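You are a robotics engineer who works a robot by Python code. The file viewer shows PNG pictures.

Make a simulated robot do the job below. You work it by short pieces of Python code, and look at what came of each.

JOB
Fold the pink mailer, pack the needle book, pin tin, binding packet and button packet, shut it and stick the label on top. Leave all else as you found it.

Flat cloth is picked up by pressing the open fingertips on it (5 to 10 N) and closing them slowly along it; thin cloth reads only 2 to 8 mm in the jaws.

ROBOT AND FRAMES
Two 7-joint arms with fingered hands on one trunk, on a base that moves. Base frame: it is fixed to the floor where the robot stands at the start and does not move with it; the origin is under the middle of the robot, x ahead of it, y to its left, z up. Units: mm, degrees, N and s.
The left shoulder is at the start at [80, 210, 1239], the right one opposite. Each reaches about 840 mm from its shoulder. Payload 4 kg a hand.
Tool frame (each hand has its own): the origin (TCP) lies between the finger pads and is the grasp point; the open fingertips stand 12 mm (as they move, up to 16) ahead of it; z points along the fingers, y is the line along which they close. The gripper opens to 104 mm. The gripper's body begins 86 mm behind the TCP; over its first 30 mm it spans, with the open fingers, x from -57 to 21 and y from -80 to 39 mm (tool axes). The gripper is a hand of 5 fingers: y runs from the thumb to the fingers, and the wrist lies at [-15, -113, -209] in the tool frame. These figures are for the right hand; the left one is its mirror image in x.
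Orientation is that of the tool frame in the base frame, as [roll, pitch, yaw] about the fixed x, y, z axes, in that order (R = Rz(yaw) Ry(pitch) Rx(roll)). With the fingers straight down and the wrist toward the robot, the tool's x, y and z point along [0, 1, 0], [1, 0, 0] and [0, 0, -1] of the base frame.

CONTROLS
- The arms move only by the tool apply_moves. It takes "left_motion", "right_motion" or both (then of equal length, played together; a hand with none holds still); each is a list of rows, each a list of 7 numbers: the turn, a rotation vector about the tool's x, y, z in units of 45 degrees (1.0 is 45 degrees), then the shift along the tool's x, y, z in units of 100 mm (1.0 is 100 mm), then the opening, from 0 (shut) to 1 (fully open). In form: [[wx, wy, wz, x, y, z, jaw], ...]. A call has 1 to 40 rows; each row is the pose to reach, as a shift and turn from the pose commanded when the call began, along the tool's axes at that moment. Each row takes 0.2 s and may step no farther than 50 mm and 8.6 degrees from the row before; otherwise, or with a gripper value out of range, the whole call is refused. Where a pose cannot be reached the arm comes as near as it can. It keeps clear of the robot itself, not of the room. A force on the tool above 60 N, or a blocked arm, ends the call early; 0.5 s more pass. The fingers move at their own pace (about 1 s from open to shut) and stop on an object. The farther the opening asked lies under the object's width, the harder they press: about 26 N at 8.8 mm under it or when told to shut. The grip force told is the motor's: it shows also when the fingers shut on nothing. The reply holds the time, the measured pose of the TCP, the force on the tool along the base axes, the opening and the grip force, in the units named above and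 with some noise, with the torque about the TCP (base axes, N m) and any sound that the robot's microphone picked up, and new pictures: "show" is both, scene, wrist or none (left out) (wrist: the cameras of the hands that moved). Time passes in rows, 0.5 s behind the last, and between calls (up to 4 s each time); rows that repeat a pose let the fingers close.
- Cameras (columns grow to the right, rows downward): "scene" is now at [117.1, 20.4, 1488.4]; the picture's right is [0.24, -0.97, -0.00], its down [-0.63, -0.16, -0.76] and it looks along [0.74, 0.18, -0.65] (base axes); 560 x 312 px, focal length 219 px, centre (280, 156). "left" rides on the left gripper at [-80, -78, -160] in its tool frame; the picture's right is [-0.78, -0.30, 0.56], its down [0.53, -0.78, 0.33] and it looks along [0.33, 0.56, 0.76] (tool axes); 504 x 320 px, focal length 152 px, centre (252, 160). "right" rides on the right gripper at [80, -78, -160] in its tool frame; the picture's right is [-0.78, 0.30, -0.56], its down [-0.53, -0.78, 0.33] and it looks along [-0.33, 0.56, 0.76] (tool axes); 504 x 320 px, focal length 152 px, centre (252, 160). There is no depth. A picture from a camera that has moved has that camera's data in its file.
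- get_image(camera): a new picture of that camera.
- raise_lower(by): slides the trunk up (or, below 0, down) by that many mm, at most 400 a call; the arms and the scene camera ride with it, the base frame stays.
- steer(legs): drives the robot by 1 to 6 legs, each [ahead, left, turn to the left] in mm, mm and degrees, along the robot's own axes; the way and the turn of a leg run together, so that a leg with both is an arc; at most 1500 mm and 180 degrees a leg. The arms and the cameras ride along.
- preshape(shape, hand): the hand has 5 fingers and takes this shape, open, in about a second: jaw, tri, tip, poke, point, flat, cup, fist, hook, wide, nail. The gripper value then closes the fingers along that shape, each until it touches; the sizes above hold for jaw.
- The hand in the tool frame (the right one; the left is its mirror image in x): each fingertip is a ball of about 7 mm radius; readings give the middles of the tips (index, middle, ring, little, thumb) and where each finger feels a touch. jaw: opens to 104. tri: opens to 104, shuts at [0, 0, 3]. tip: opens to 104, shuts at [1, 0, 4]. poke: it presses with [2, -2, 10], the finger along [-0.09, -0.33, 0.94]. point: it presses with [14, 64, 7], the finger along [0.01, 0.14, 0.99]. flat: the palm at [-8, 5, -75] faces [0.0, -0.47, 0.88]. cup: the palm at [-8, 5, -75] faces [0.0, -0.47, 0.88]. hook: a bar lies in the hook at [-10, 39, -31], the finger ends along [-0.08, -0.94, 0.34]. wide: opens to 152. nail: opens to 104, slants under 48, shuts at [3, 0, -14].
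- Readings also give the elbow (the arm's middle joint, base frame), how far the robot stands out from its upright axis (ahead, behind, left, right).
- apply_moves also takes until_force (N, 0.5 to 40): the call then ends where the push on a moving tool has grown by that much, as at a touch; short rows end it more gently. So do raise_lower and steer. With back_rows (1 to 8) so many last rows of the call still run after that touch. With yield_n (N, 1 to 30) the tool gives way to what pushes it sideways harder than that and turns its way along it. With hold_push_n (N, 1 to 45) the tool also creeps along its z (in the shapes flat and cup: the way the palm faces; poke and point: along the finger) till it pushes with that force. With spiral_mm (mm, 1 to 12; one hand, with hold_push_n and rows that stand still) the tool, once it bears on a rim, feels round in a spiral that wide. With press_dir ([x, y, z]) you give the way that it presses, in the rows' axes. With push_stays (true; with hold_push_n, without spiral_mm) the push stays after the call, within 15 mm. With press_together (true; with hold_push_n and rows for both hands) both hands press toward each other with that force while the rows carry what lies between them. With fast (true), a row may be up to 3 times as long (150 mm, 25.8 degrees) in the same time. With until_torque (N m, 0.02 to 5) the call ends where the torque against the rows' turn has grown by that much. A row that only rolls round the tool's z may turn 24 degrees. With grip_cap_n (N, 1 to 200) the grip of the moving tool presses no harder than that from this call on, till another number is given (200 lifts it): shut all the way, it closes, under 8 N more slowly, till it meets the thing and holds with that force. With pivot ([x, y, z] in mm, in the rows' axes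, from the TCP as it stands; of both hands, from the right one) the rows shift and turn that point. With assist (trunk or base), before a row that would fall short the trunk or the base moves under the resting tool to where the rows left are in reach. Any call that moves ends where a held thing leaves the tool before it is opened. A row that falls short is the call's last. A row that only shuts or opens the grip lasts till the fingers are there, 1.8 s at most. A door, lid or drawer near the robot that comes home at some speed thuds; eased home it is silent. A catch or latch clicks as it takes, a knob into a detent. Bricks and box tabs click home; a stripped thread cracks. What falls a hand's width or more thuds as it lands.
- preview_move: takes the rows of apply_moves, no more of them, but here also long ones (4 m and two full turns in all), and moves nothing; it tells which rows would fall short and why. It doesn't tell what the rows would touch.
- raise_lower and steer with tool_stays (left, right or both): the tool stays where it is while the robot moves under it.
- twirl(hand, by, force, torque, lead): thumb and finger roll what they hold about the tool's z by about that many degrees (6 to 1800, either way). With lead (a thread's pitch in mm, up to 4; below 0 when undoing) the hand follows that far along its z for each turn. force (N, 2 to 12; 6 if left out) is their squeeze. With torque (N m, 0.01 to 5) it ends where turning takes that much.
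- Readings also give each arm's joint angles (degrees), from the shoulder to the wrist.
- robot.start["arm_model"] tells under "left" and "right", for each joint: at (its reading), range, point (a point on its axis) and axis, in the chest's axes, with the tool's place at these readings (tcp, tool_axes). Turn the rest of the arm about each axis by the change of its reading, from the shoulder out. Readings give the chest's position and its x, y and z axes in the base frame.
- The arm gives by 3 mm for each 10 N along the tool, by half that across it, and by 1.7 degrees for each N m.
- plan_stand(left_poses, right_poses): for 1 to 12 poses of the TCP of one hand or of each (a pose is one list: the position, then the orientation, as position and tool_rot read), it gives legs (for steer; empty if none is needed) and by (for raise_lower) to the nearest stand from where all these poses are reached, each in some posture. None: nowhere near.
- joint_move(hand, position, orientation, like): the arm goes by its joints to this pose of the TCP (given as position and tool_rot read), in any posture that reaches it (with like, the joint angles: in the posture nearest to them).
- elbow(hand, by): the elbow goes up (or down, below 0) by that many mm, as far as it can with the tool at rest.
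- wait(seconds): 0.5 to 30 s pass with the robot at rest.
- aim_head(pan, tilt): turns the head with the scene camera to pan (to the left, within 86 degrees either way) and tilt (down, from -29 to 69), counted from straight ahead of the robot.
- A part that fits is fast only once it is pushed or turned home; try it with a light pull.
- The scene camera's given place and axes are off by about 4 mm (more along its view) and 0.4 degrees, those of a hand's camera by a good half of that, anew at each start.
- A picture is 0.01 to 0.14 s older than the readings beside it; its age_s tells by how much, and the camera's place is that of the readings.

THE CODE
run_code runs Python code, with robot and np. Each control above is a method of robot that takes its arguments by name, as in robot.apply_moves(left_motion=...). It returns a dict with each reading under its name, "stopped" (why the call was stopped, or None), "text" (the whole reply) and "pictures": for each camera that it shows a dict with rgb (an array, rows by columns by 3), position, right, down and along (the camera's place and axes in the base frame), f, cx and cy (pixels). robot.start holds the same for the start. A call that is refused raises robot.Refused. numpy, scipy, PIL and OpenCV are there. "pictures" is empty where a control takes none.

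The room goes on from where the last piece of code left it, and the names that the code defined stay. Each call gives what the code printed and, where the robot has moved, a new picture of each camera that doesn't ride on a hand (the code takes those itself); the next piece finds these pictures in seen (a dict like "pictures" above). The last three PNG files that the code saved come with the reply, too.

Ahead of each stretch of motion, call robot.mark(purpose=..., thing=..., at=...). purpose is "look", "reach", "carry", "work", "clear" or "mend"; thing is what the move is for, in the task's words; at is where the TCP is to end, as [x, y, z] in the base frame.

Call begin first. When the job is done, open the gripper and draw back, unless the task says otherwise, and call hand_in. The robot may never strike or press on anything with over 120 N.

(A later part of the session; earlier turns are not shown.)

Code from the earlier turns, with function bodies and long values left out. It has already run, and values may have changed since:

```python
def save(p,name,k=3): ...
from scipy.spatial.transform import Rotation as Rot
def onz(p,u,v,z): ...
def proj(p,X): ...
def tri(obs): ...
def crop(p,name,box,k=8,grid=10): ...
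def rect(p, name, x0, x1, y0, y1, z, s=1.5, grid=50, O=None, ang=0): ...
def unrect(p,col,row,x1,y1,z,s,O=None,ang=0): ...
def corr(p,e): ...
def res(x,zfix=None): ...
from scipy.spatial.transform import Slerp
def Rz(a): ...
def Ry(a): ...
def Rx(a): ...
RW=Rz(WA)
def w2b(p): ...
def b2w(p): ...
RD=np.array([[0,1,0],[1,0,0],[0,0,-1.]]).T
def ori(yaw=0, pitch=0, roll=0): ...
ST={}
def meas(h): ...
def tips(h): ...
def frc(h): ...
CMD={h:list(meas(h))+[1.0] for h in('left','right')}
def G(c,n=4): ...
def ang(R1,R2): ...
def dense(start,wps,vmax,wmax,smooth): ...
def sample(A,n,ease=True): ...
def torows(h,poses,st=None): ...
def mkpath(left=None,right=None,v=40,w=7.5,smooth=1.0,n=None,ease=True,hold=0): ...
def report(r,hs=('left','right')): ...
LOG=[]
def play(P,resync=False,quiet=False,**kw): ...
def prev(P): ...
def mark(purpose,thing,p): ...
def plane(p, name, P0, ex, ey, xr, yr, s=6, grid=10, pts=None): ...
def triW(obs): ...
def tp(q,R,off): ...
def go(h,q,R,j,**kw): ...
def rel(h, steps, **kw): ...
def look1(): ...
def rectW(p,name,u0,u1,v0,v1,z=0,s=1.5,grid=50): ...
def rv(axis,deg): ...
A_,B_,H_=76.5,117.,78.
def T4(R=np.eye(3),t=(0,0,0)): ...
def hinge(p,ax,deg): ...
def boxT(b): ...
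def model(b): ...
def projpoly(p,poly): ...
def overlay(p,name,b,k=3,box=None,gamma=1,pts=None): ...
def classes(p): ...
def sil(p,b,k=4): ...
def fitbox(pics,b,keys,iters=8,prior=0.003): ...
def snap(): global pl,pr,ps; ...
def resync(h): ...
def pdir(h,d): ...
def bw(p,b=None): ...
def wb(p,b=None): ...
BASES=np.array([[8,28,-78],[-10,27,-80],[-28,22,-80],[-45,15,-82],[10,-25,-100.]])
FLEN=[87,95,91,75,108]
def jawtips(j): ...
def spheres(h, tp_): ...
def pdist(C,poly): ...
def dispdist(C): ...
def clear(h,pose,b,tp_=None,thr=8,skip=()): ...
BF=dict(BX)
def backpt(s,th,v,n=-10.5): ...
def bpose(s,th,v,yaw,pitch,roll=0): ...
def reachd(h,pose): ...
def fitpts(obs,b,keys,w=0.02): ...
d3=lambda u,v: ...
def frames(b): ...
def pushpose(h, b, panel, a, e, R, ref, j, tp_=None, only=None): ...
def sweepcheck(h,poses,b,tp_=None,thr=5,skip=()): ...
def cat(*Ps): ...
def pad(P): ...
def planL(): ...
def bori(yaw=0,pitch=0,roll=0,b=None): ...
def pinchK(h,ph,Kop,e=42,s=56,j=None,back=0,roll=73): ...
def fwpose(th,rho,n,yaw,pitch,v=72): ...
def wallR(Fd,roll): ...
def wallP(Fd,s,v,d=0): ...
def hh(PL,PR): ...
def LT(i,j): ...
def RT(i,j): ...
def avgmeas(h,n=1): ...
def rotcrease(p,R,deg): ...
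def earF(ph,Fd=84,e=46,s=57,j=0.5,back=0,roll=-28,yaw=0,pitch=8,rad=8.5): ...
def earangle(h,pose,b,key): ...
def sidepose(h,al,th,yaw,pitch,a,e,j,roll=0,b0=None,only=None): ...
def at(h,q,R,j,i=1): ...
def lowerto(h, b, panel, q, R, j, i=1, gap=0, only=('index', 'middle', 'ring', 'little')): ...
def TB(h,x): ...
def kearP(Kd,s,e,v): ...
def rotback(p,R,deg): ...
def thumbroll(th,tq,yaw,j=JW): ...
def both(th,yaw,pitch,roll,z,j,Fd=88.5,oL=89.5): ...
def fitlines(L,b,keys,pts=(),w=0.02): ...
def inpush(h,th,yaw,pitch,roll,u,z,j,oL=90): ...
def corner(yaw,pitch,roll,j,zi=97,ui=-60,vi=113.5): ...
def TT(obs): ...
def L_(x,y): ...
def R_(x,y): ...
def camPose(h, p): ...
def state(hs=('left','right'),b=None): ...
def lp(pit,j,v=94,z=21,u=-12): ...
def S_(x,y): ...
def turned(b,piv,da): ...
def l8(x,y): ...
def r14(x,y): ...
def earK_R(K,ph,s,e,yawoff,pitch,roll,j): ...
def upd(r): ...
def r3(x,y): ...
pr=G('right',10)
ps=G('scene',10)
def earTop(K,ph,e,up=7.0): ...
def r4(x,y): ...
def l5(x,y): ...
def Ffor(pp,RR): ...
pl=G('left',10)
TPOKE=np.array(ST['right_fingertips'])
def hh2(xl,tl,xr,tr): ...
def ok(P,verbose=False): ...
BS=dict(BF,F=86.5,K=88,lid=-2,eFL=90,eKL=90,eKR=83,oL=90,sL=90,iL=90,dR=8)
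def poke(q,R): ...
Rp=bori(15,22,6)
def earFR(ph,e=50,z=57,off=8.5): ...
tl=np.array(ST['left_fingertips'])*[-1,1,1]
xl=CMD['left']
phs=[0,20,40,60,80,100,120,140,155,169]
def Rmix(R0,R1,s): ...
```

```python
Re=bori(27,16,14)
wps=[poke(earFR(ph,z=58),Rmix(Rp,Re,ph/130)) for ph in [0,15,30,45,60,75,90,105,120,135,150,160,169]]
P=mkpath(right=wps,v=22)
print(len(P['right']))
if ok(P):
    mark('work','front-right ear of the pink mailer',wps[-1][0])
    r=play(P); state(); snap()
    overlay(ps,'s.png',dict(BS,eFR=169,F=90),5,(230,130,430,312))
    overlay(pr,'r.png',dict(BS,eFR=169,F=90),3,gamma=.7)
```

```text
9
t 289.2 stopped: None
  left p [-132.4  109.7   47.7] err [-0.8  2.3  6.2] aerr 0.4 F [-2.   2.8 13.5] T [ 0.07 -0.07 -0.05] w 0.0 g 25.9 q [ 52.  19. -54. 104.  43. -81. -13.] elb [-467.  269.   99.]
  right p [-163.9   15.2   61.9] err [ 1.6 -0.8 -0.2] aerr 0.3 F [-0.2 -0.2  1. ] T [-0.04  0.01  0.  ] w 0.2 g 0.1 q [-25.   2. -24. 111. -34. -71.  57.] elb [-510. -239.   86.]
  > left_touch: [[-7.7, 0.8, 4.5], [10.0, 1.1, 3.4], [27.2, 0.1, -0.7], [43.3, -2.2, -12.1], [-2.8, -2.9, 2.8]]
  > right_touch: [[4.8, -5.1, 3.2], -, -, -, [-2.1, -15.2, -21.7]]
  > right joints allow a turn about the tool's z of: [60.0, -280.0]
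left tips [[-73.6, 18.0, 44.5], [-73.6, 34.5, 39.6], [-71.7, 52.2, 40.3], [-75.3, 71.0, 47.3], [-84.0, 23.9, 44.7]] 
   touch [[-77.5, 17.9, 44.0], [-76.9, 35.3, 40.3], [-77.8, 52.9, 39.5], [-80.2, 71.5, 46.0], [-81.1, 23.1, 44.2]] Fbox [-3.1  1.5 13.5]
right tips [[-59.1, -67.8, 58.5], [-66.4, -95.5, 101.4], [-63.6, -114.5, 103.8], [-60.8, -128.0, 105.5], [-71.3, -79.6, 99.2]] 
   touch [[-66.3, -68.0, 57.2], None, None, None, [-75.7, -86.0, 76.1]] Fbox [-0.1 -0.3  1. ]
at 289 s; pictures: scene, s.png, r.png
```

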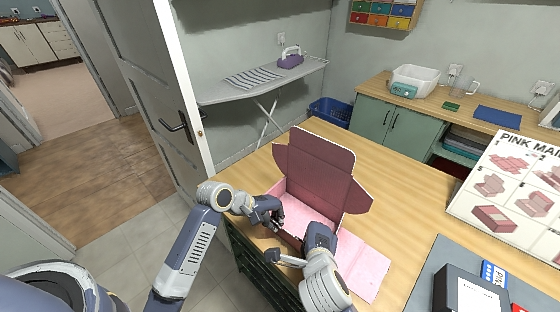

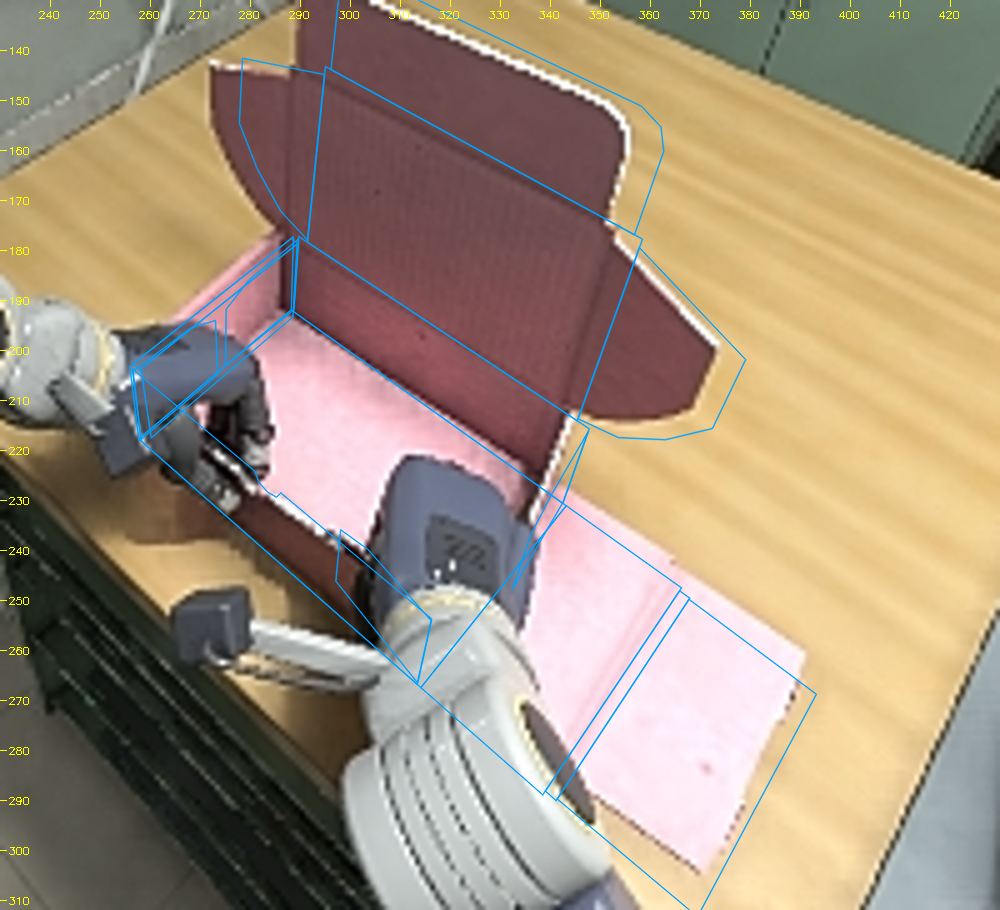

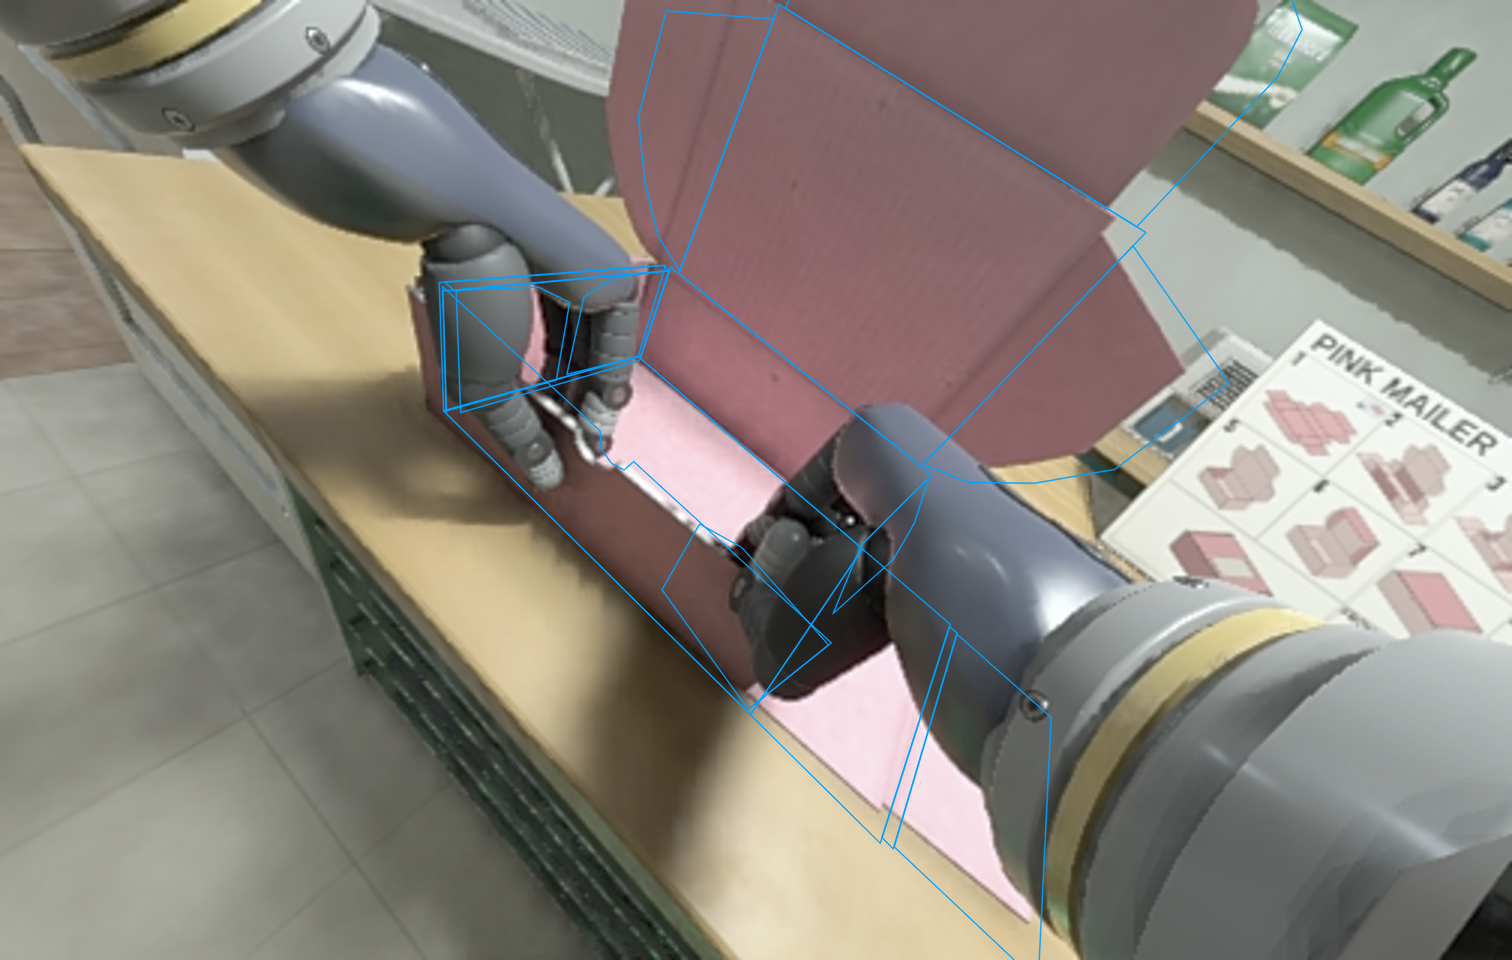

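```python
overlay(pl,'l.png',dict(BS,eFR=169,F=90),3,gamma=.7)
overlay(pr,'r.png',None,6,(120,60,370,320),gamma=.7)
overlay(ps,'s.png',None,7,(250,115,400,312),gamma=.9)
```

```text
at 289 s; pictures: l.png, r.png, s.png
```

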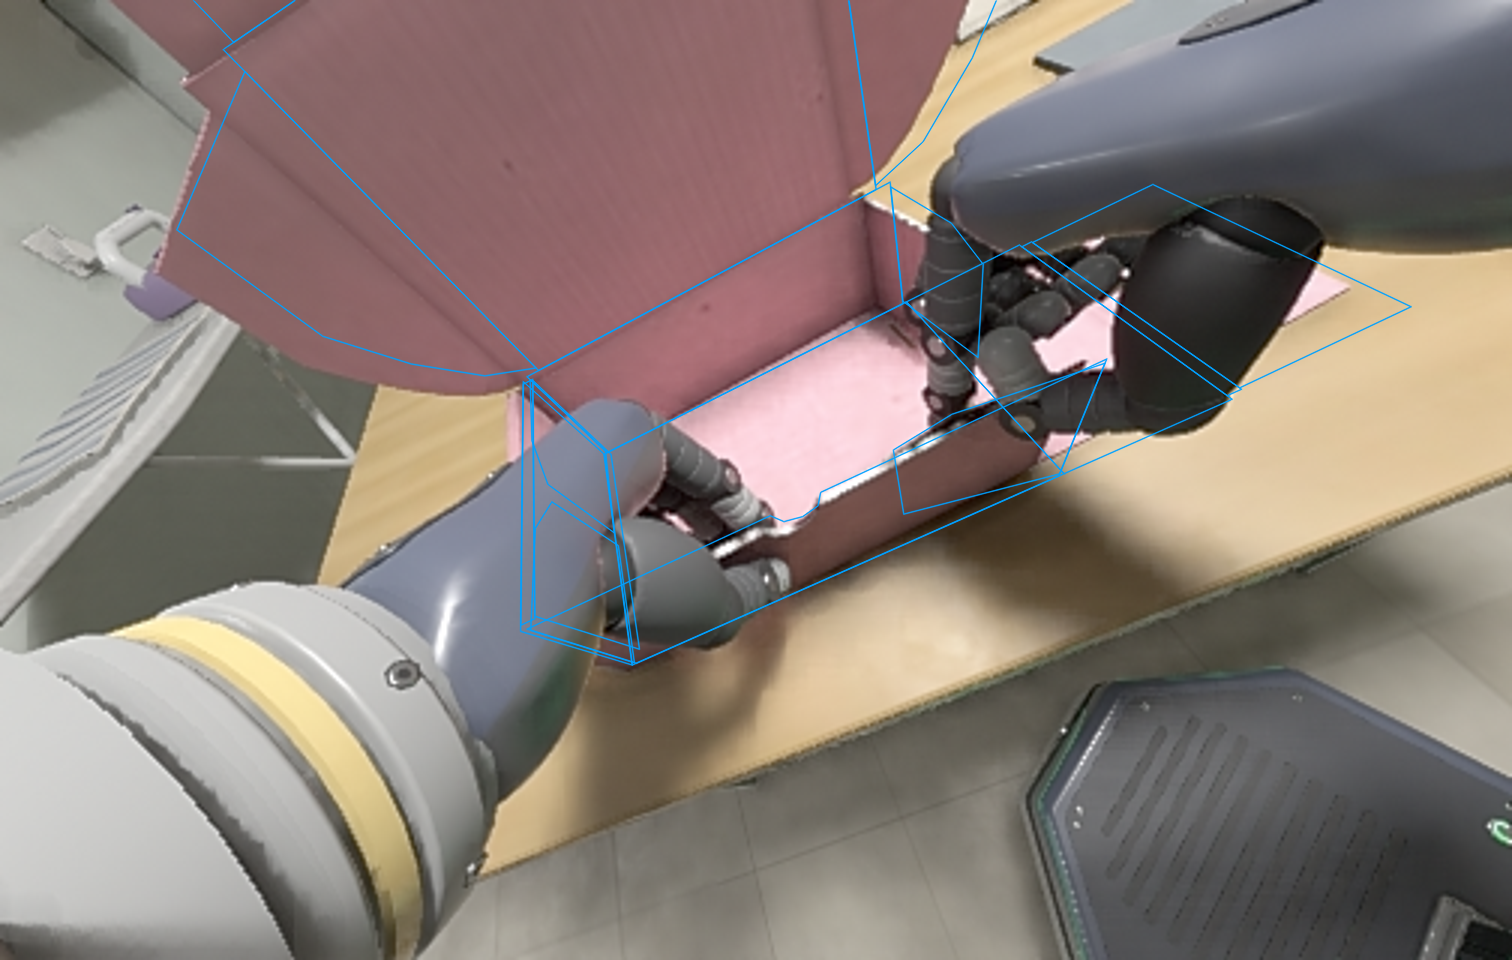

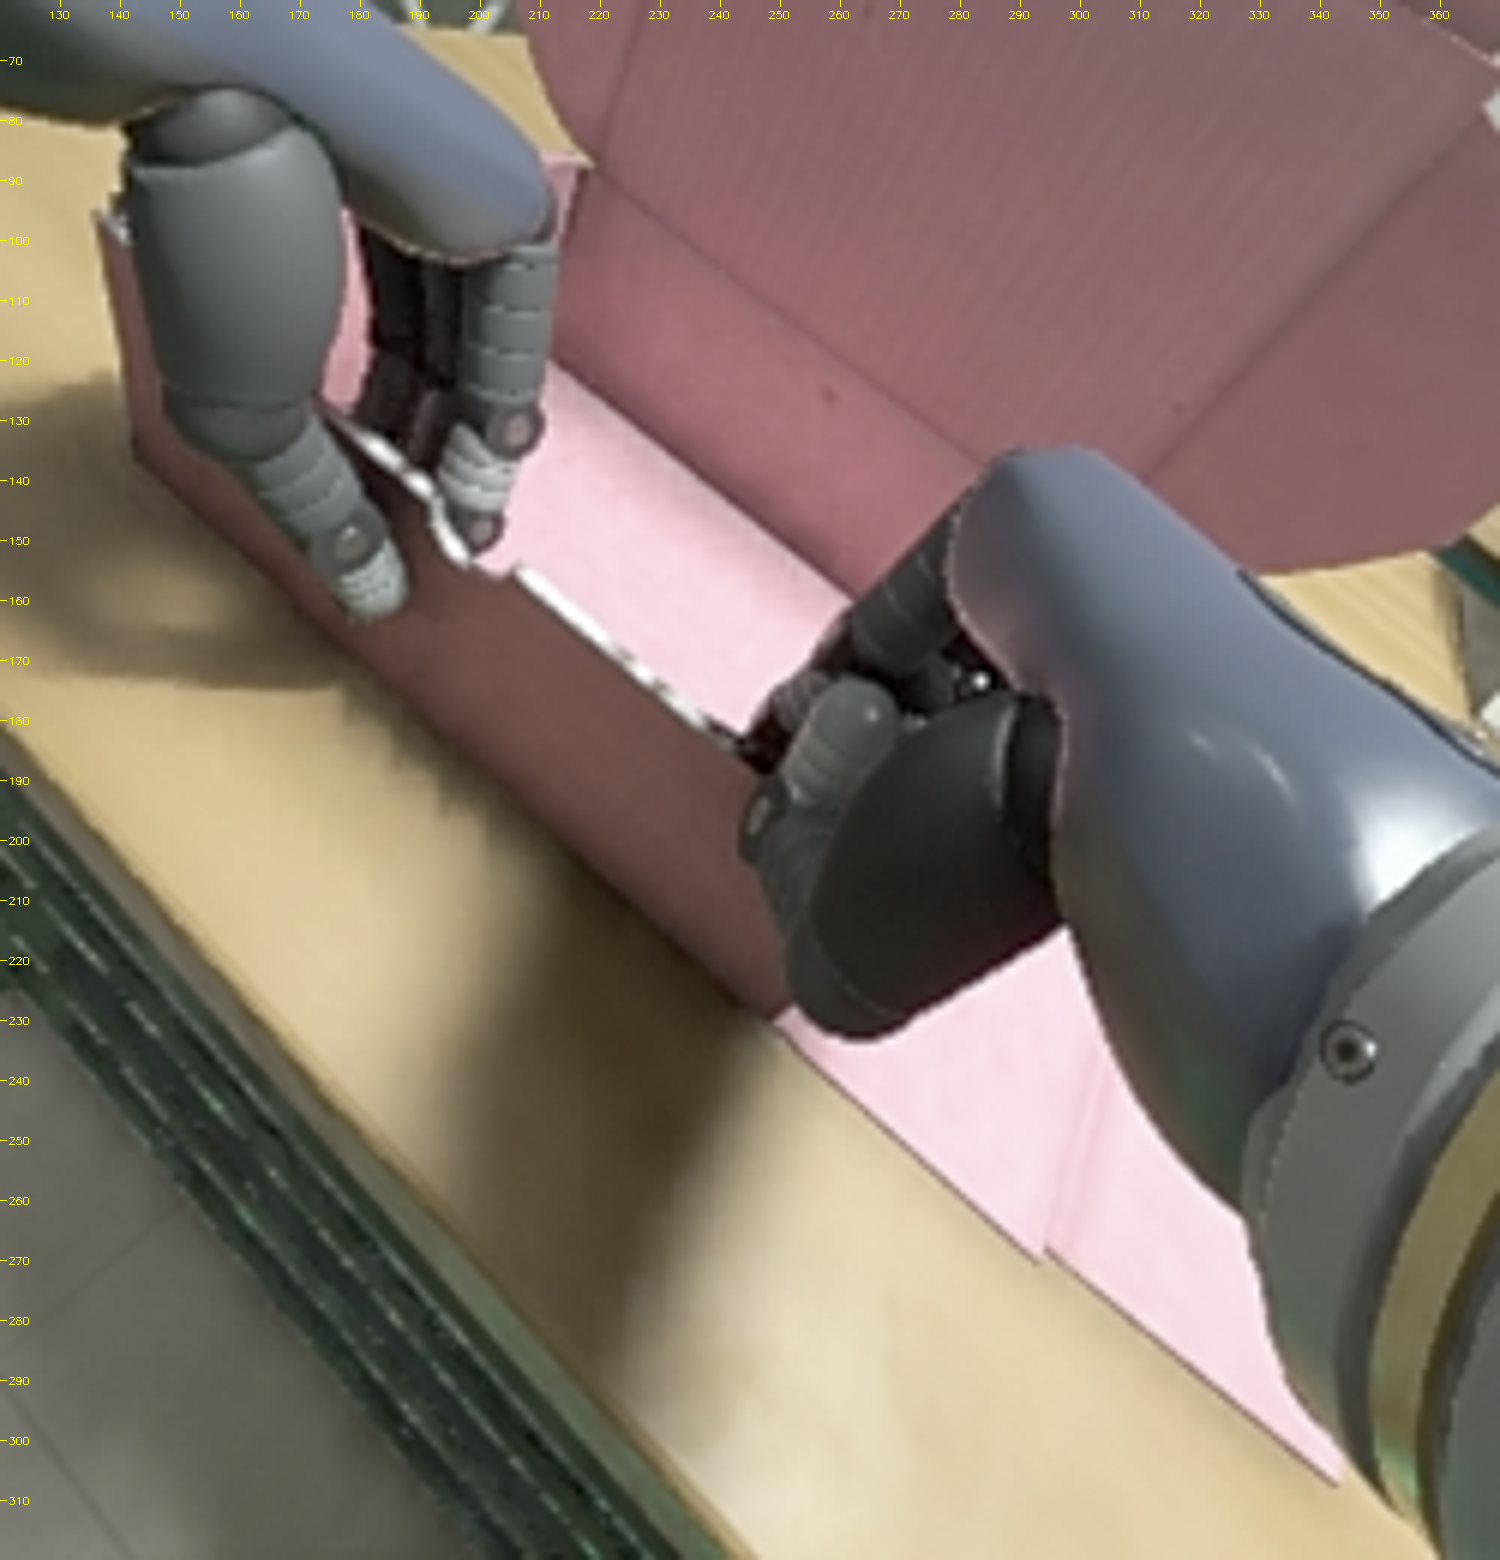

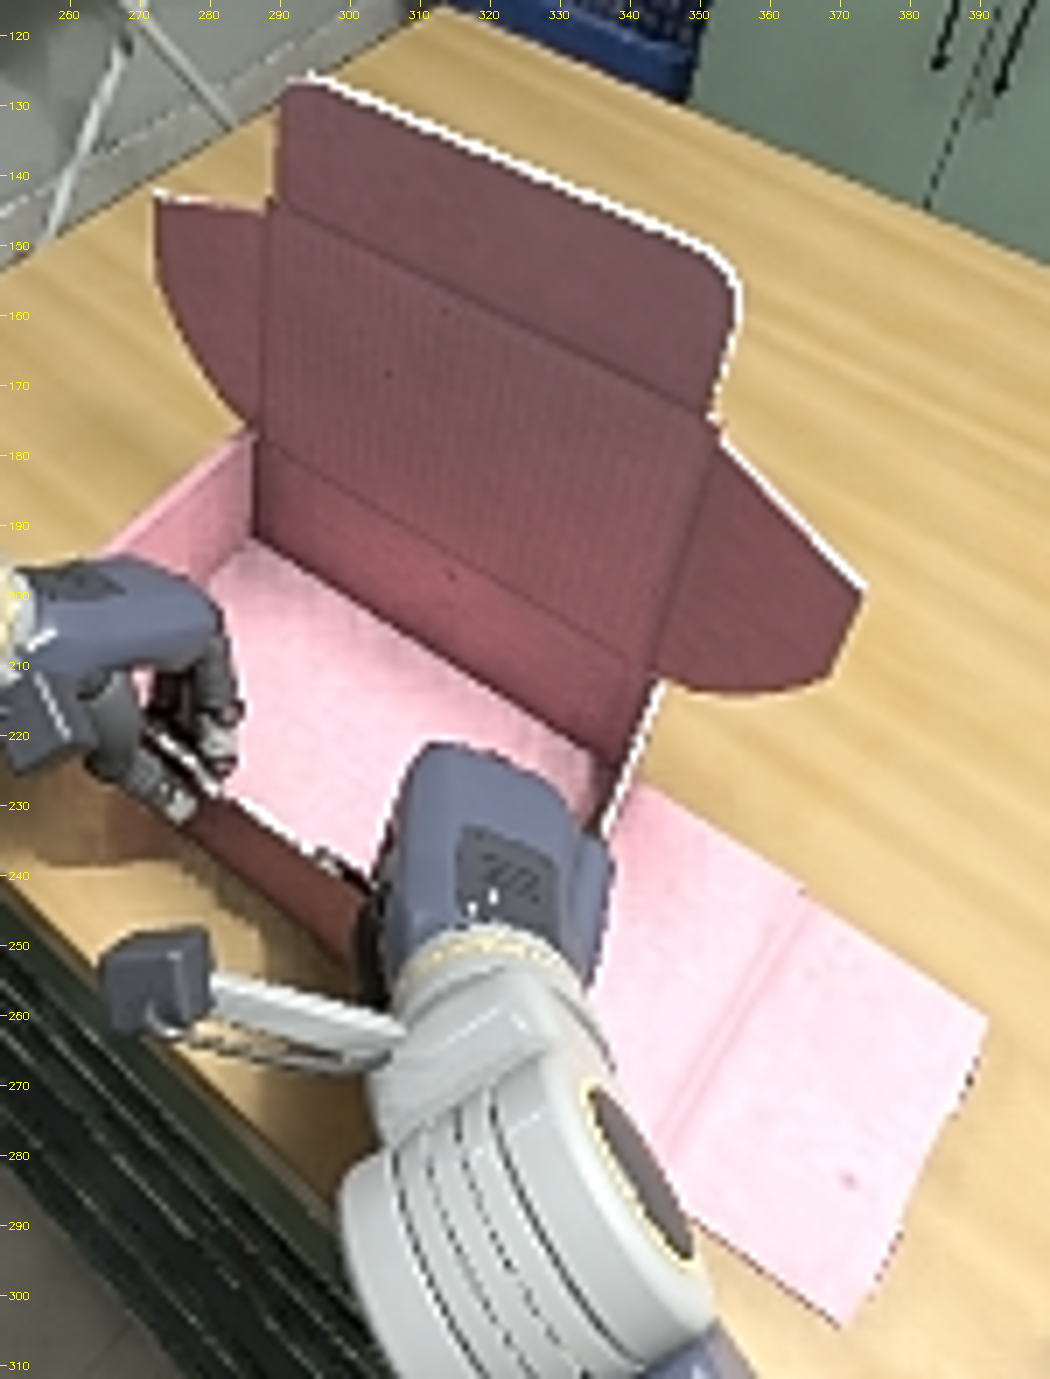

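```python
obs=[(ps,'iR',2,(391.3,260.7)),(ps,'iR',3,(370.3,304.6)),(ps,'oR',2,(363.7,241.3)),
     (pr,'oR',3,(293.3,270.6)),(pr,'iR',3,(343,307.5)),(pr,'bottom',0,(249,230)),(pr,'front',1,(142.8,136.5)),
     (pl,'iR',2,(1350/3,287/3)),(pl,'bottom',0,(1035/3,467/3)),(ps,'dR',2,(373.5,199)),(ps,'dL',2,(272,142.3)),(pl,'dL',2,(155/3,273/3)),(pr,'dR',2,(1185/3,372/3))]
B1=fitpts(obs,dict(BS,eFR=169,F=90),['u','v','a','lid','dL','dR'])
overlay(pl,'l.png',B1,3,gamma=.7);overlay(pr,'r.png',B1,3,gamma=.7)
state(b=B1)
```

```text
{'u': -70.5, 'v': 56.7, 'a': -25.8, 'lid': 4.5, 'dL': -3.8, 'dR': 6.6} res [ -0.8   0.   -0.3   0.5  -0.1   0.2  -0.9  -1.9  -0.6   0.7   0.7   0.7
   0.8  -0.2 -80.  -33.8   1.5  -0.2  -0.1   0.2  -0.3  -0.3  -9.5  -2.2
   4.3  -2.2]
left tips [[-74.6, 11.9, 44.5], [-73.7, 28.3, 39.6], [-70.9, 45.9, 40.3], [-73.4, 64.9, 47.3], [-84.6, 18.2, 44.7]] 
   touch [[-78.4, 12.0, 44.0], [-77.0, 29.2, 40.3], [-76.9, 46.9, 39.5], [-78.3, 65.7, 46.0], [-81.8, 17.4, 44.2]] Fbox [-3.   1.7 13.5]
right tips [[-64.7, -74.7, 58.5], [-73.5, -101.9, 101.4], [-71.8, -121.0, 103.8], [-69.7, -134.7, 105.5], [-77.5, -85.7, 99.2]] 
   touch [[-71.9, -74.5, 57.2], None, None, None, [-82.3, -91.9, 76.1]] Fbox [-0.1 -0.3  1. ]
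at 289 s; pictures: l.png, r.png
```

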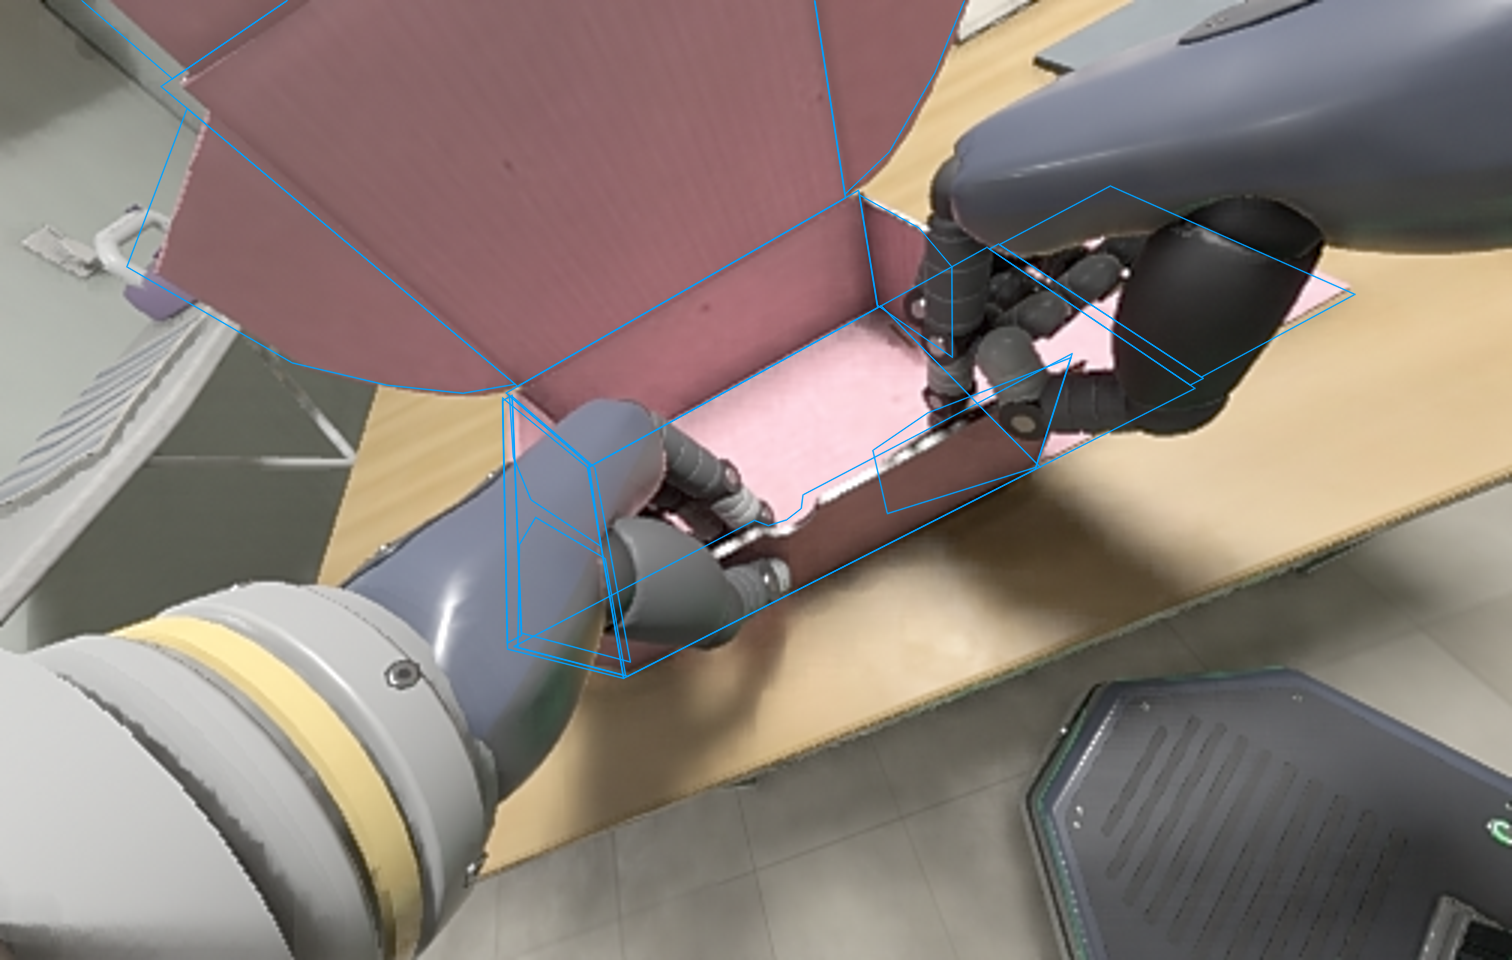

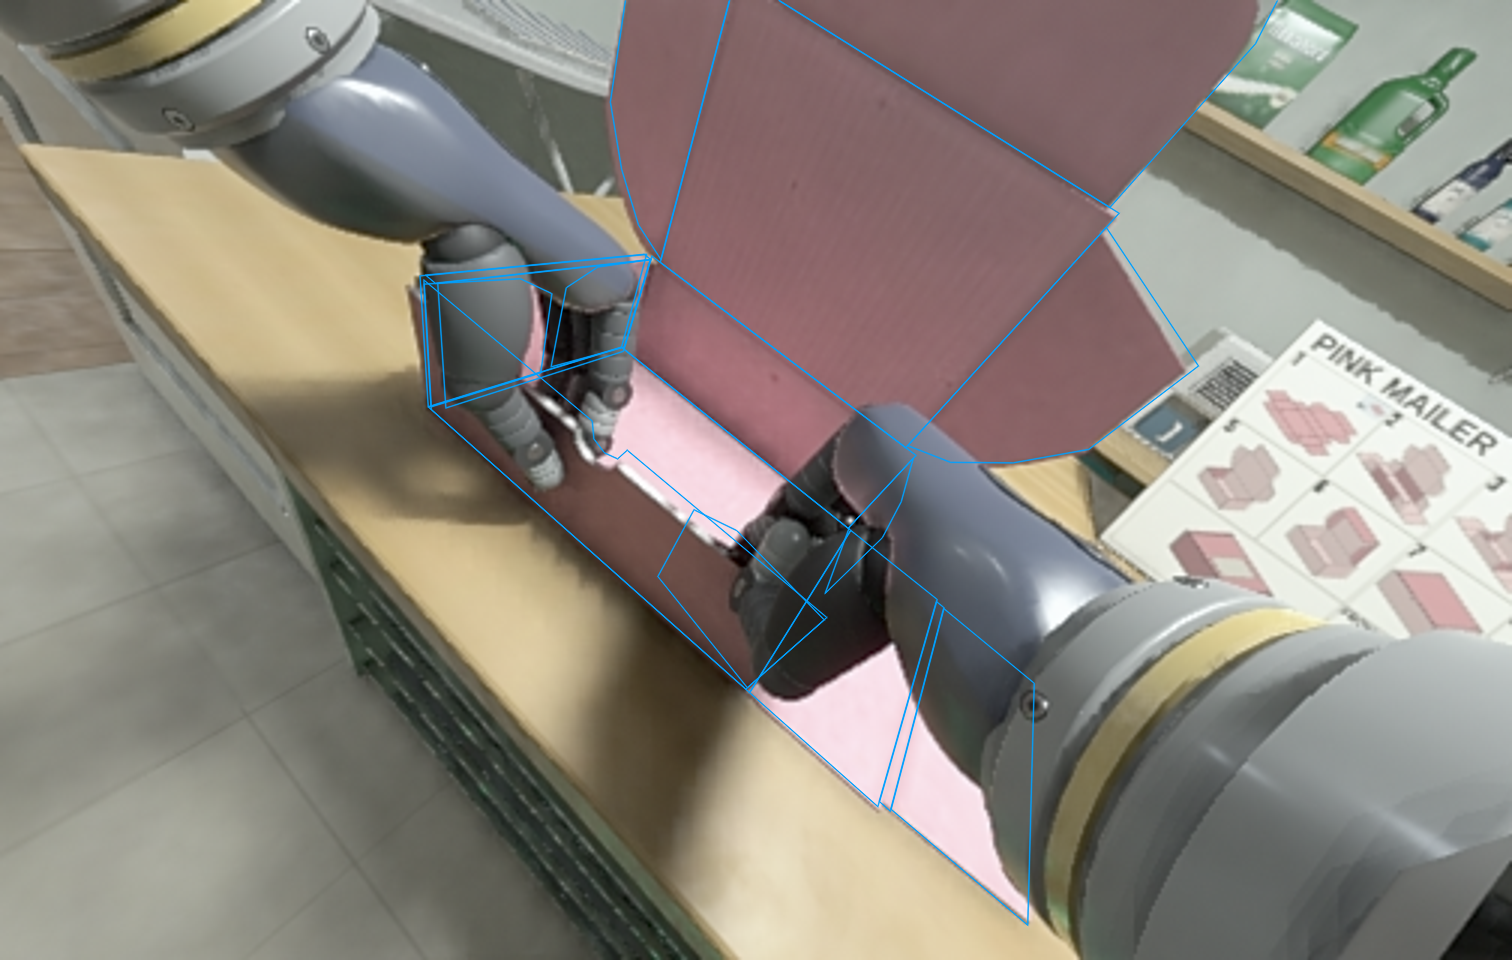

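```python
obs=[(ps,'iR',2,(391.3,260.7)),(ps,'iR',3,(370.3,304.6)),(ps,'oR',2,(363.7,241.3)),
     (pr,'oR',3,(293.3,270.6)),(pr,'iR',3,(343,307.5)),(pr,'bottom',0,(249,230)),(pr,'front',1,(142.8,136.5)),(pr,'front',2,(135.7,95.5)),
     (pl,'iR',3,(1350/3,287/3)),(pl,'bottom',0,(1035/3,467/3)),(ps,'dR',2,(373.5,199)),(ps,'dL',2,(272,142.3)),(pl,'dL',2,(155/3,273/3)),(pr,'dR',2,(1185/3,372/3)),(pl,'front',7,(820/3,500/3)),(pr,'front',7,(206,155))]
B1=fitpts(obs,dict(BS,eFR=169,F=88),['u','v','a','lid','dL','dR','F'])
print(BF, BASES, FLEN)
```

```text
{'u': -71.3, 'v': 56.2, 'a': -25.3, 'lid': 4.1, 'dL': -4.8, 'dR': 8.3, 'F': 85.2} res [-0.5 -0.5  0.6  0.2  0.1 -0.1  0.3 -2.   0.4 -0.3  1.7  1.1  0.5  0.7
 -0.1 -0.8  0.9  1.   2.2 -1.  -0.1  0.2 -0.2 -0.3 -9.4 -2.4  4.3 -2.2
 -1.8  2.4 -0.1 -1.9]
{'u': np.float64(-76.78367449228557), 'v': np.float64(48.53811426878613), 'a': -28.944651069499503, 'z': 1.5, 'rx': 0, 'ry': 0, 'F': 0.0, 'K': 0, 'lid': 0, 'tuck': 0.0, 'eFL': 0.0, 'eFR': 0.0, 'eKL': 0.0, 'eKR': 0.0, 'dL': 0.0, 'dR': 6, 'oL': 0.0, 'oR': 0, 'sL': 0.0, 'sR': 0.0, 'iL': 0.0, 'iR': 0.0} [[   8.   28.  -78.]
 [ -10.   27.  -80.]
 [ -28.   22.  -80.]
 [ -45.   15.  -82.]
 [  10.  -25. -100.]] [87, 95, 91, 75, 108]
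at 289 s; pictures: none, as the robot has not moved
```

```python
BS.update(u=B1['u'],v=B1['v'],a=B1['a'],lid=0,dL=0,dR=8,F=87,eFR=90,eKR=85)
BF=dict(BF,u=B1['u'],v=B1['v'],a=B1['a']); Rb=Rz(BF['a'])
for q in [(-235,-305),(-267,-417),(-110,-340)]: print(wb([*q,75],BF).round())
def rolled(b,deg):
    o=bw([0,B_,0],BF); M=Rb@Rx(-deg)@Rb.T; c=o+M@(np.array([b['u'],b['v'],b['z']])-o)
    return dict(b,u=c[0],v=c[1],z=c[2],rx=-deg)
def rollpose(x,deg):
    o=bw([0,B_,-1.5],BF); M=Rb@Rx(-deg)@Rb.T; return [o+M@(x[0]-o),M@x[1],x[2]]
print(wb(model(rolled(BS,20))['iR'],BF).round())
def fingerback(j,pitch):
    x=[bw([0,0,0],BF),bori(90,pitch,0),j]; N,C,r=spheres('right',jawtips(j)); Q=wb(x[0]+C@x[1].T,BF)
    k=[i for i,n in enumerate(N) if n.startswith('middle')]; kt=[i for i,n in enumerate(N) if n.startswith('thumb')]
    print(j,pitch,'mid',Q[k][::-2,1:].round().tolist(),'thumb low',(Q[kt,2]-r[kt]).min().round(),'wrist low',min(Q[i,2]-r[i] for i,n in enumerate(N) if n=='wrist').round())
for j,p_ in [(1,35),(1,45),(.85,40),(.85,50),(.7,50),(.62,50)]: fingerback(j,p_)
print(wb(CMD['left'][0],BF),wb(meas('left')[0],BF),Rot.from_matrix(Rb.T@CMD['left'][1]@RD.T).as_euler('ZXY',degrees=True))
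```

```text
[   6. -396.   73.]
[  25. -511.   73.]
[ 134. -375.   73.]
[[ -73. -183.  109.]
 [  73. -183.  109.]
 [  71. -255.  135.]
 [ -71. -255.  135.]]
1 35 mid [[51.0, 31.0], [40.0, 48.0], [28.0, 61.0], [13.0, 71.0], [-4.0, 78.0], [-24.0, 81.0]] thumb low -44.0 wrist low 46.0
1 45 mid [[45.0, 39.0], [32.0, 54.0], [17.0, 65.0], [0.0, 72.0], [-18.0, 76.0], [-37.0, 76.0]] thumb low -52.0 wrist low 16.0
0.85 40 mid [[42.0, 30.0], [33.0, 48.0], [21.0, 62.0], [7.0, 72.0], [-11.0, 77.0], [-31.0, 79.0]] thumb low -44.0 wrist low 35.0
0.85 50 mid [[36.0, 37.0], [24.0, 53.0], [10.0, 65.0], [-6.0, 72.0], [-24.0, 74.0], [-44.0, 72.0]] thumb low -50.0 wrist low -4.0
0.7 50 mid [[31.0, 31.0], [21.0, 49.0], [9.0, 62.0], [-6.0, 70.0], [-24.0, 74.0], [-44.0, 72.0]] thumb low -44.0 wrist low -4.0
0.62 50 mid [[28.0, 27.0], [20.0, 46.0], [8.0, 60.0], [-6.0, 69.0], [-23.0, 73.0], [-44.0, 72.0]] thumb low -41.0 wrist low -4.0
[-76.43416779  20.57320217  40.        ] [-78.12626957  22.26311899  46.2       ] [ -4.21147509 -15.98999196  -2.08052941]
at 289 s; pictures: none, as the robot has not moved
```

```python
import re,json
print(len(LOG)); 
def parse(t):
    d={}
    for l in t.split('\n'):
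        if ':' in l:
            k,v=l.split(':',1); d[k.strip()]=v.strip()
    return d
def nums(s): return np.array([float(x) for x in re.findall(r'-?\d+\.?\d*',s)])
B0=dict(BF,u=-76.8,v=48.5,a=-28.9)
for t in LOG[-48:]:
    d=parse(t)
    try:
        p=b2w(nums(d['left_position'])[:3]); R=RW.T@Rot.from_euler('xyz',nums(d['left_tool_rot'])[:3],degrees=True).as_matrix()
        e=Rot.from_matrix(Rz(-B0['a'])@R@RD.T).as_euler('ZXY',degrees=True)
        F=Rz(-B0['a'])@RW.T@nums(d['left_force'])[:3]
        print(d['time'],wb(p,B0).round(),'yaw/roll/pitch',(e*[1,1,-1]).round(),'F',F.round(1),'w',d['left_width'],'g',d['left_grasp_force'],d.get('heard',''))
    except Exception as ex: print('x',ex)
```

```text
109
208.1 [-57. 128.  39.] yaw/roll/pitch [-86.   0. -27.] F [ 2.7 -2.4 19.2] w 100.9 g 0.1 
209.6 [-58. 129.  38.] yaw/roll/pitch [-85.   1. -27.] F [ 4.7 -1.9 18.6] w 101.2 g 0.0 
211.5 [-57. 128.  39.] yaw/roll/pitch [-85.   1. -27.] F [ 4.6 -0.9 18.7] w 101.2 g 0.0 
213.2 [-58. 128.  40.] yaw/roll/pitch [-85.   1. -27.] F [ 5.4  0.3 17.3] w 101.1 g 0.1 
214.8 [-58. 131.  39.] yaw/roll/pitch [-85.   0. -27.] F [ 1.4  1.  17.7] w 101.0 g 0.1 
215.7 [-58. 129.  39.] yaw/roll/pitch [-85.   0. -27.] F [ 2.1 -0.5 17.6] w 101.2 g 0.0 
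217.5 [-56. 125.  52.] yaw/roll/pitch [-86.  -0. -28.] F [ 0.6 -1.1  0.4] w 103.0 g 0.1 
220.5 [-43. 118.  31.] yaw/roll/pitch [-83.   0. -13.] F [ 1.8 -2.   0.3] w 57.3 g 0.0 
223.0 [-42. 109.  22.] yaw/roll/pitch [-78.   0.  -0.] F [ 1.3  2.  -1. ] w 24.5 g 18.1 
223.8 [-42. 108.  24.] yaw/roll/pitch [-78.   0.  -0.] F [ 1.4  0.3 -0.4] w 18.4 g 9.1 
225.0 [-41. 107.  23.] yaw/roll/pitch [-78.  -0.  -0.] F [ 4.  -1.1 -0.5] w 18.9 g 7.2 
226.2 [-41.  97.  15.] yaw/roll/pitch [-81.  -0.  -6.] F [-1.8  4.3 12.2] w 50.8 g 0.0 
227.4 [-41.  95.  16.] yaw/roll/pitch [-82.   0.  -5.] F [-1.4  6.1 22.7] w 55.0 g 0.0 
228.6 [-40.  96.  16.] yaw/roll/pitch [-81.   0.  -5.] F [-0.1  2.5 16.9] w 54.5 g 0.1 
230.7 [-39.  94.  16.] yaw/roll/pitch [-82.   0.  -5.] F [-0.7  1.5 20.7] w 52.9 g 0.0 
231.8 [-39.  94.  16.] yaw/roll/pitch [-81.   0.  -5.] F [ 1.8  3.1 19.1] w 53.4 g 0.1 
235.7 [-40.  94.  16.] yaw/roll/pitch [-81.   0.  -5.] F [ 1.9  0.9 21.1] w 54.0 g 0.0 
236.6 [-38.  93.  16.] yaw/roll/pitch [-81.   0.  -5.] F [ 2.2  2.1 20. ] w 53.1 g 0.0 
238.3 [-38. 117.  24.] yaw/roll/pitch [-82.  -1.  -5.] F [ -1.8 -10.5  -3.9] w 53.9 g 6.5 
241.4 [-19.  98.  16.] yaw/roll/pitch [-82.  -0.  -7.] F [-3.9 -0.3 12. ] w 50.1 g 0.1 
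242.3 [-19.  98.  16.] yaw/roll/pitch [-82.  -0.  -6.] F [-6.5  1.9 18.1] w 51.0 g 0.1 
245.6 [-19.  98.  17.] yaw/roll/pitch [-82.  -0.  -6.] F [-5.1  3.3 21.1] w 52.8 g 0.0 
248.1 [-17.  97.  16.] yaw/roll/pitch [-82.  -0.  -6.] F [-1.9  1.4 20.3] w 52.2 g 0.1 
249.3 [-17.  96.  17.] yaw/roll/pitch [-82.  -0.  -6.] F [-1.1  1.2 19.3] w 52.2 g 0.0 
251.2 [-18. 111.  23.] yaw/roll/pitch [-81.  -0.  -2.] F [ 1.4 -1.2 -0.4] w 38.4 g 26.2 
252.4 [-18. 111.  24.] yaw/roll/pitch [-81.   0.  -1.] F [-0.2  0.3  0.2] w 25.3 g 26.7 
253.3 [-13.  97.  26.] yaw/roll/pitch [-83.   0.  -1.] F [ 0.4 -0.6  0.1] w 39.0 g 0.1 
257.6 [-13.  97.  25.] yaw/roll/pitch [-83.  -0.  -1.] F [-0.1 -1.3  0.8] w 43.9 g 0.1 
258.4 [-13.  97.  25.] yaw/roll/pitch [-83.  -0.  -1.] F [ 0.2 -0.6  0.9] w 43.2 g 0.1 
259.4 [-13.  97.  25.] yaw/roll/pitch [-83.  -0.  -1.] F [ 0.7 -0.2  0.6] w 43.7 g 0.2 
261.0 [-14.  97.  25.] yaw/roll/pitch [-83.  -0.  -1.] F [-0.8  0.3  0.7] w 43.6 g 0.0 
262.7 [-14.  97.  24.] yaw/roll/pitch [-83.  -0.  -1.] F [0.7 0.  0.3] w 43.7 g 0.0 
263.7 [-14.  97.  24.] yaw/roll/pitch [-83.   0.  -1.] F [ 1.2 -0.3  0. ] w 43.7 g 0.1 
264.8 [-14.  97.  24.] yaw/roll/pitch [-83.   0.  -1.] F [-0.  -0.6 -0.5] w 44.5 g 0.1 
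267.1 [-10. 115.  27.] yaw/roll/pitch [-90.  -0.  -0.] F [-0.   2.  -0.6] w 15.1 g 18.4 
268.3 [-10. 114.  20.] yaw/roll/pitch [-90.   0.   0.] F [-2.   2.2 25.7] w 10.1 g 25.7 
269.4 [ -8. 112.  13.] yaw/roll/pitch [-90.   1.  -9.] F [-2.   2.9 32.3] w 10.0 g 26.1 
271.0 [-10. 113.  14.] yaw/roll/pitch [-90.   0.  -9.] F [ 0.3 -0.6 11.3] w 9.7 g 25.8 
272.6 [-10. 113.  14.] yaw/roll/pitch [-90.   0.  -9.] F [-0.9  0.6 13.1] w 9.7 g 25.6 
274.3 [-10. 113.  14.] yaw/roll/pitch [-90.   0.  -9.] F [-0.2  0.  12.7] w 9.7 g 25.8 
275.8 [-10. 113.  14.] yaw/roll/pitch [-90.   0.  -9.] F [-0.2 -1.2 12.9] w 9.7 g 25.7 
278.0 [ -6. 114.  13.] yaw/roll/pitch [-90.   0.  -9.] F [-1.1 -0.2  2.5] w 8.8 g 25.7 
278.7 [ -7. 112.  14.] yaw/roll/pitch [-90.   1.  -9.] F [-3.  -1.4 11.6] w 9.1 g 10.6 
280.2 [ -6. 111.  14.] yaw/roll/pitch [-90.   1.  -9.] F [1.4 0.7 9.1] w 10.3 g 7.9 click, click
284.4 [-80.  28. 104.] yaw/roll/pitch [ -0. -16.   2.] F [-0.6 -0.2 -0.1] w 31.5 g 0.1 
286.0 [-80.  25.  50.] yaw/roll/pitch [ -1. -16.   2.] F [ 0.4  2.  -0.5] w 2.4 g 0.1 
286.9 [-77.  25.  48.] yaw/roll/pitch [ -1. -16.   2.] F [-3.4  0.1 14.4] w 0.9 g 25.8 
289.2 [-78.  27.  46.] yaw/roll/pitch [ -1. -16.   2.] F [-3.1  1.5 13.5] w 0.0 g 25.9
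at 289 s; pictures: none, as the robot has not moved
```

```python
for t in LOG[:-48]:
    d=parse(t)
    try:
        p=b2w(nums(d['left_position'])[:3]); R=RW.T@Rot.from_euler('xyz',nums(d['left_tool_rot'])[:3],degrees=True).as_matrix()
        e=Rot.from_matrix(Rz(-B0['a'])@R@RD.T).as_euler('ZXY',degrees=True)
        F=Rz(-B0['a'])@RW.T@nums(d['left_force'])[:3]
        if float(d['time'])>120: print(d['time'],wb(p,B0).round(),'yaw/roll/pitch',(e*[1,1,-1]).round(),'F',F.round(1),'w',d['left_width'],'g',d['left_grasp_force'],d.get('heard',''))
    except Exception as ex: print('x',ex)
```

```text
125.0 [-275.   56.   41.] yaw/roll/pitch [ 17. -17.  19.] F [-0.4 -0.3  0.8] w 51.5 g 0.0 
126.5 [-275.   57.   40.] yaw/roll/pitch [ 17. -17.  19.] F [-0.6 -0.4  0.4] w 51.3 g 0.0 
128.1 [-276.   57.   41.] yaw/roll/pitch [ 17. -17.  18.] F [-0.8  0.6 -0.6] w 51.3 g 0.0 
130.7 [-165.    0.   58.] yaw/roll/pitch [ 16. -28.   7.] F [1.5 0.5 0.2] w 30.2 g 7.6 
131.9 [-166.   -0.   58.] yaw/roll/pitch [ 15. -28.   7.] F [-2.2 -0.8  1.1] w 18.9 g 9.6 
135.6 [-224.  180.  -83.] yaw/roll/pitch [-11.   0.  54.] F [-1.2 -0.2 -0.4] w 83.6 g 0.1 
138.9 [-115.   70.  105.] yaw/roll/pitch [-72.   0.  34.] F [-0.6  1.1  0.5] w 82.2 g 0.0 
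141.2 [-108.   55.   82.] yaw/roll/pitch [-72.   1.  24.] F [-1.6  0.1  5.9] w 82.4 g 0.0 
143.9 [-142.    6.   89.] yaw/roll/pitch [-14.   1.  25.] F [-1.2  0.1  1.3] w 82.2 g 0.1 
148.5 [-139.    7.   89.] yaw/roll/pitch [-14.   1.  25.] F [-0.2  0.4  1.6] w 76.6 g 0.5 
151.8 [-140.    7.   88.] yaw/roll/pitch [-14.   1.  25.] F [0.6 0.6 0.4] w 83.9 g 0.1 
153.0 [-141.    6.   87.] yaw/roll/pitch [-14.   1.  25.] F [ 0.  -0.4  1.6] w 85.2 g 0.1 
155.4 [-117.   23.   61.] yaw/roll/pitch [-12.   1.  11.] F [-2.2 -3.5  4.4] w 79.8 g 0.1 
163.4 [-89.  65.  37.] yaw/roll/pitch [-76.  -0.   0.] F [ 0.3 -2.4  4.4] w 73.6 g 4.8 
167.6 [-89.  65.  37.] yaw/roll/pitch [-76.  -0.  -0.] F [ 0.6 -2.7  3.4] w 73.6 g 5.1 
171.8 [-89.  79.  42.] yaw/roll/pitch [-76.  -0.  -5.] F [ 4.9 -8.3  0.7] w 72.5 g 0.2 
174.7 [-117.   28.   46.] yaw/roll/pitch [-14.   6.   2.] F [-1.6 -1.7  2.6] w 82.3 g 0.1 
175.9 [-117.   28.   46.] yaw/roll/pitch [-14.   6.   2.] F [-1.7 -1.8  1.8] w 85.9 g 0.8 
178.1 [-113.   33.   69.] yaw/roll/pitch [-15.   0.  12.] F [-0.3 -0.4  0.1] w 78.8 g 0.6 
180.9 [-106.   33.   26.] yaw/roll/pitch [-7. 16. -3.] F [ 0.4 -2.8  2.8] w 93.5 g 0.1 
186.5 [-108.   43.   26.] yaw/roll/pitch [-8. 16. -3.] F [ 1.2 -8.5  1.1] w 93.2 g 0.0 
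188.6 [-105.   30.   25.] yaw/roll/pitch [-7. 16. -3.] F [ 0.8 -1.7  1.3] w 95.6 g 0.0 
197.9 [-67. 107.  51.] yaw/roll/pitch [-77.  -0. -26.] F [-0.4 -1.3  1.6] w 103.1 g 0.0 
199.8 [-60. 126.  53.] yaw/roll/pitch [-86.  -0. -28.] F [ 2.4 -9.3 -0.4] w 103.7 g 0.0 
201.5 [-59. 123.  37.] yaw/roll/pitch [-86.   0. -26.] F [ 0.1 -7.8 20.6] w 101.4 g 0.0 
206.2 [-58. 126.  38.] yaw/roll/pitch [-86.   0. -26.] F [-2.1 -5.9 17.6] w 100.7 g 0.0
at 289 s; pictures: none, as the robot has not moved
```

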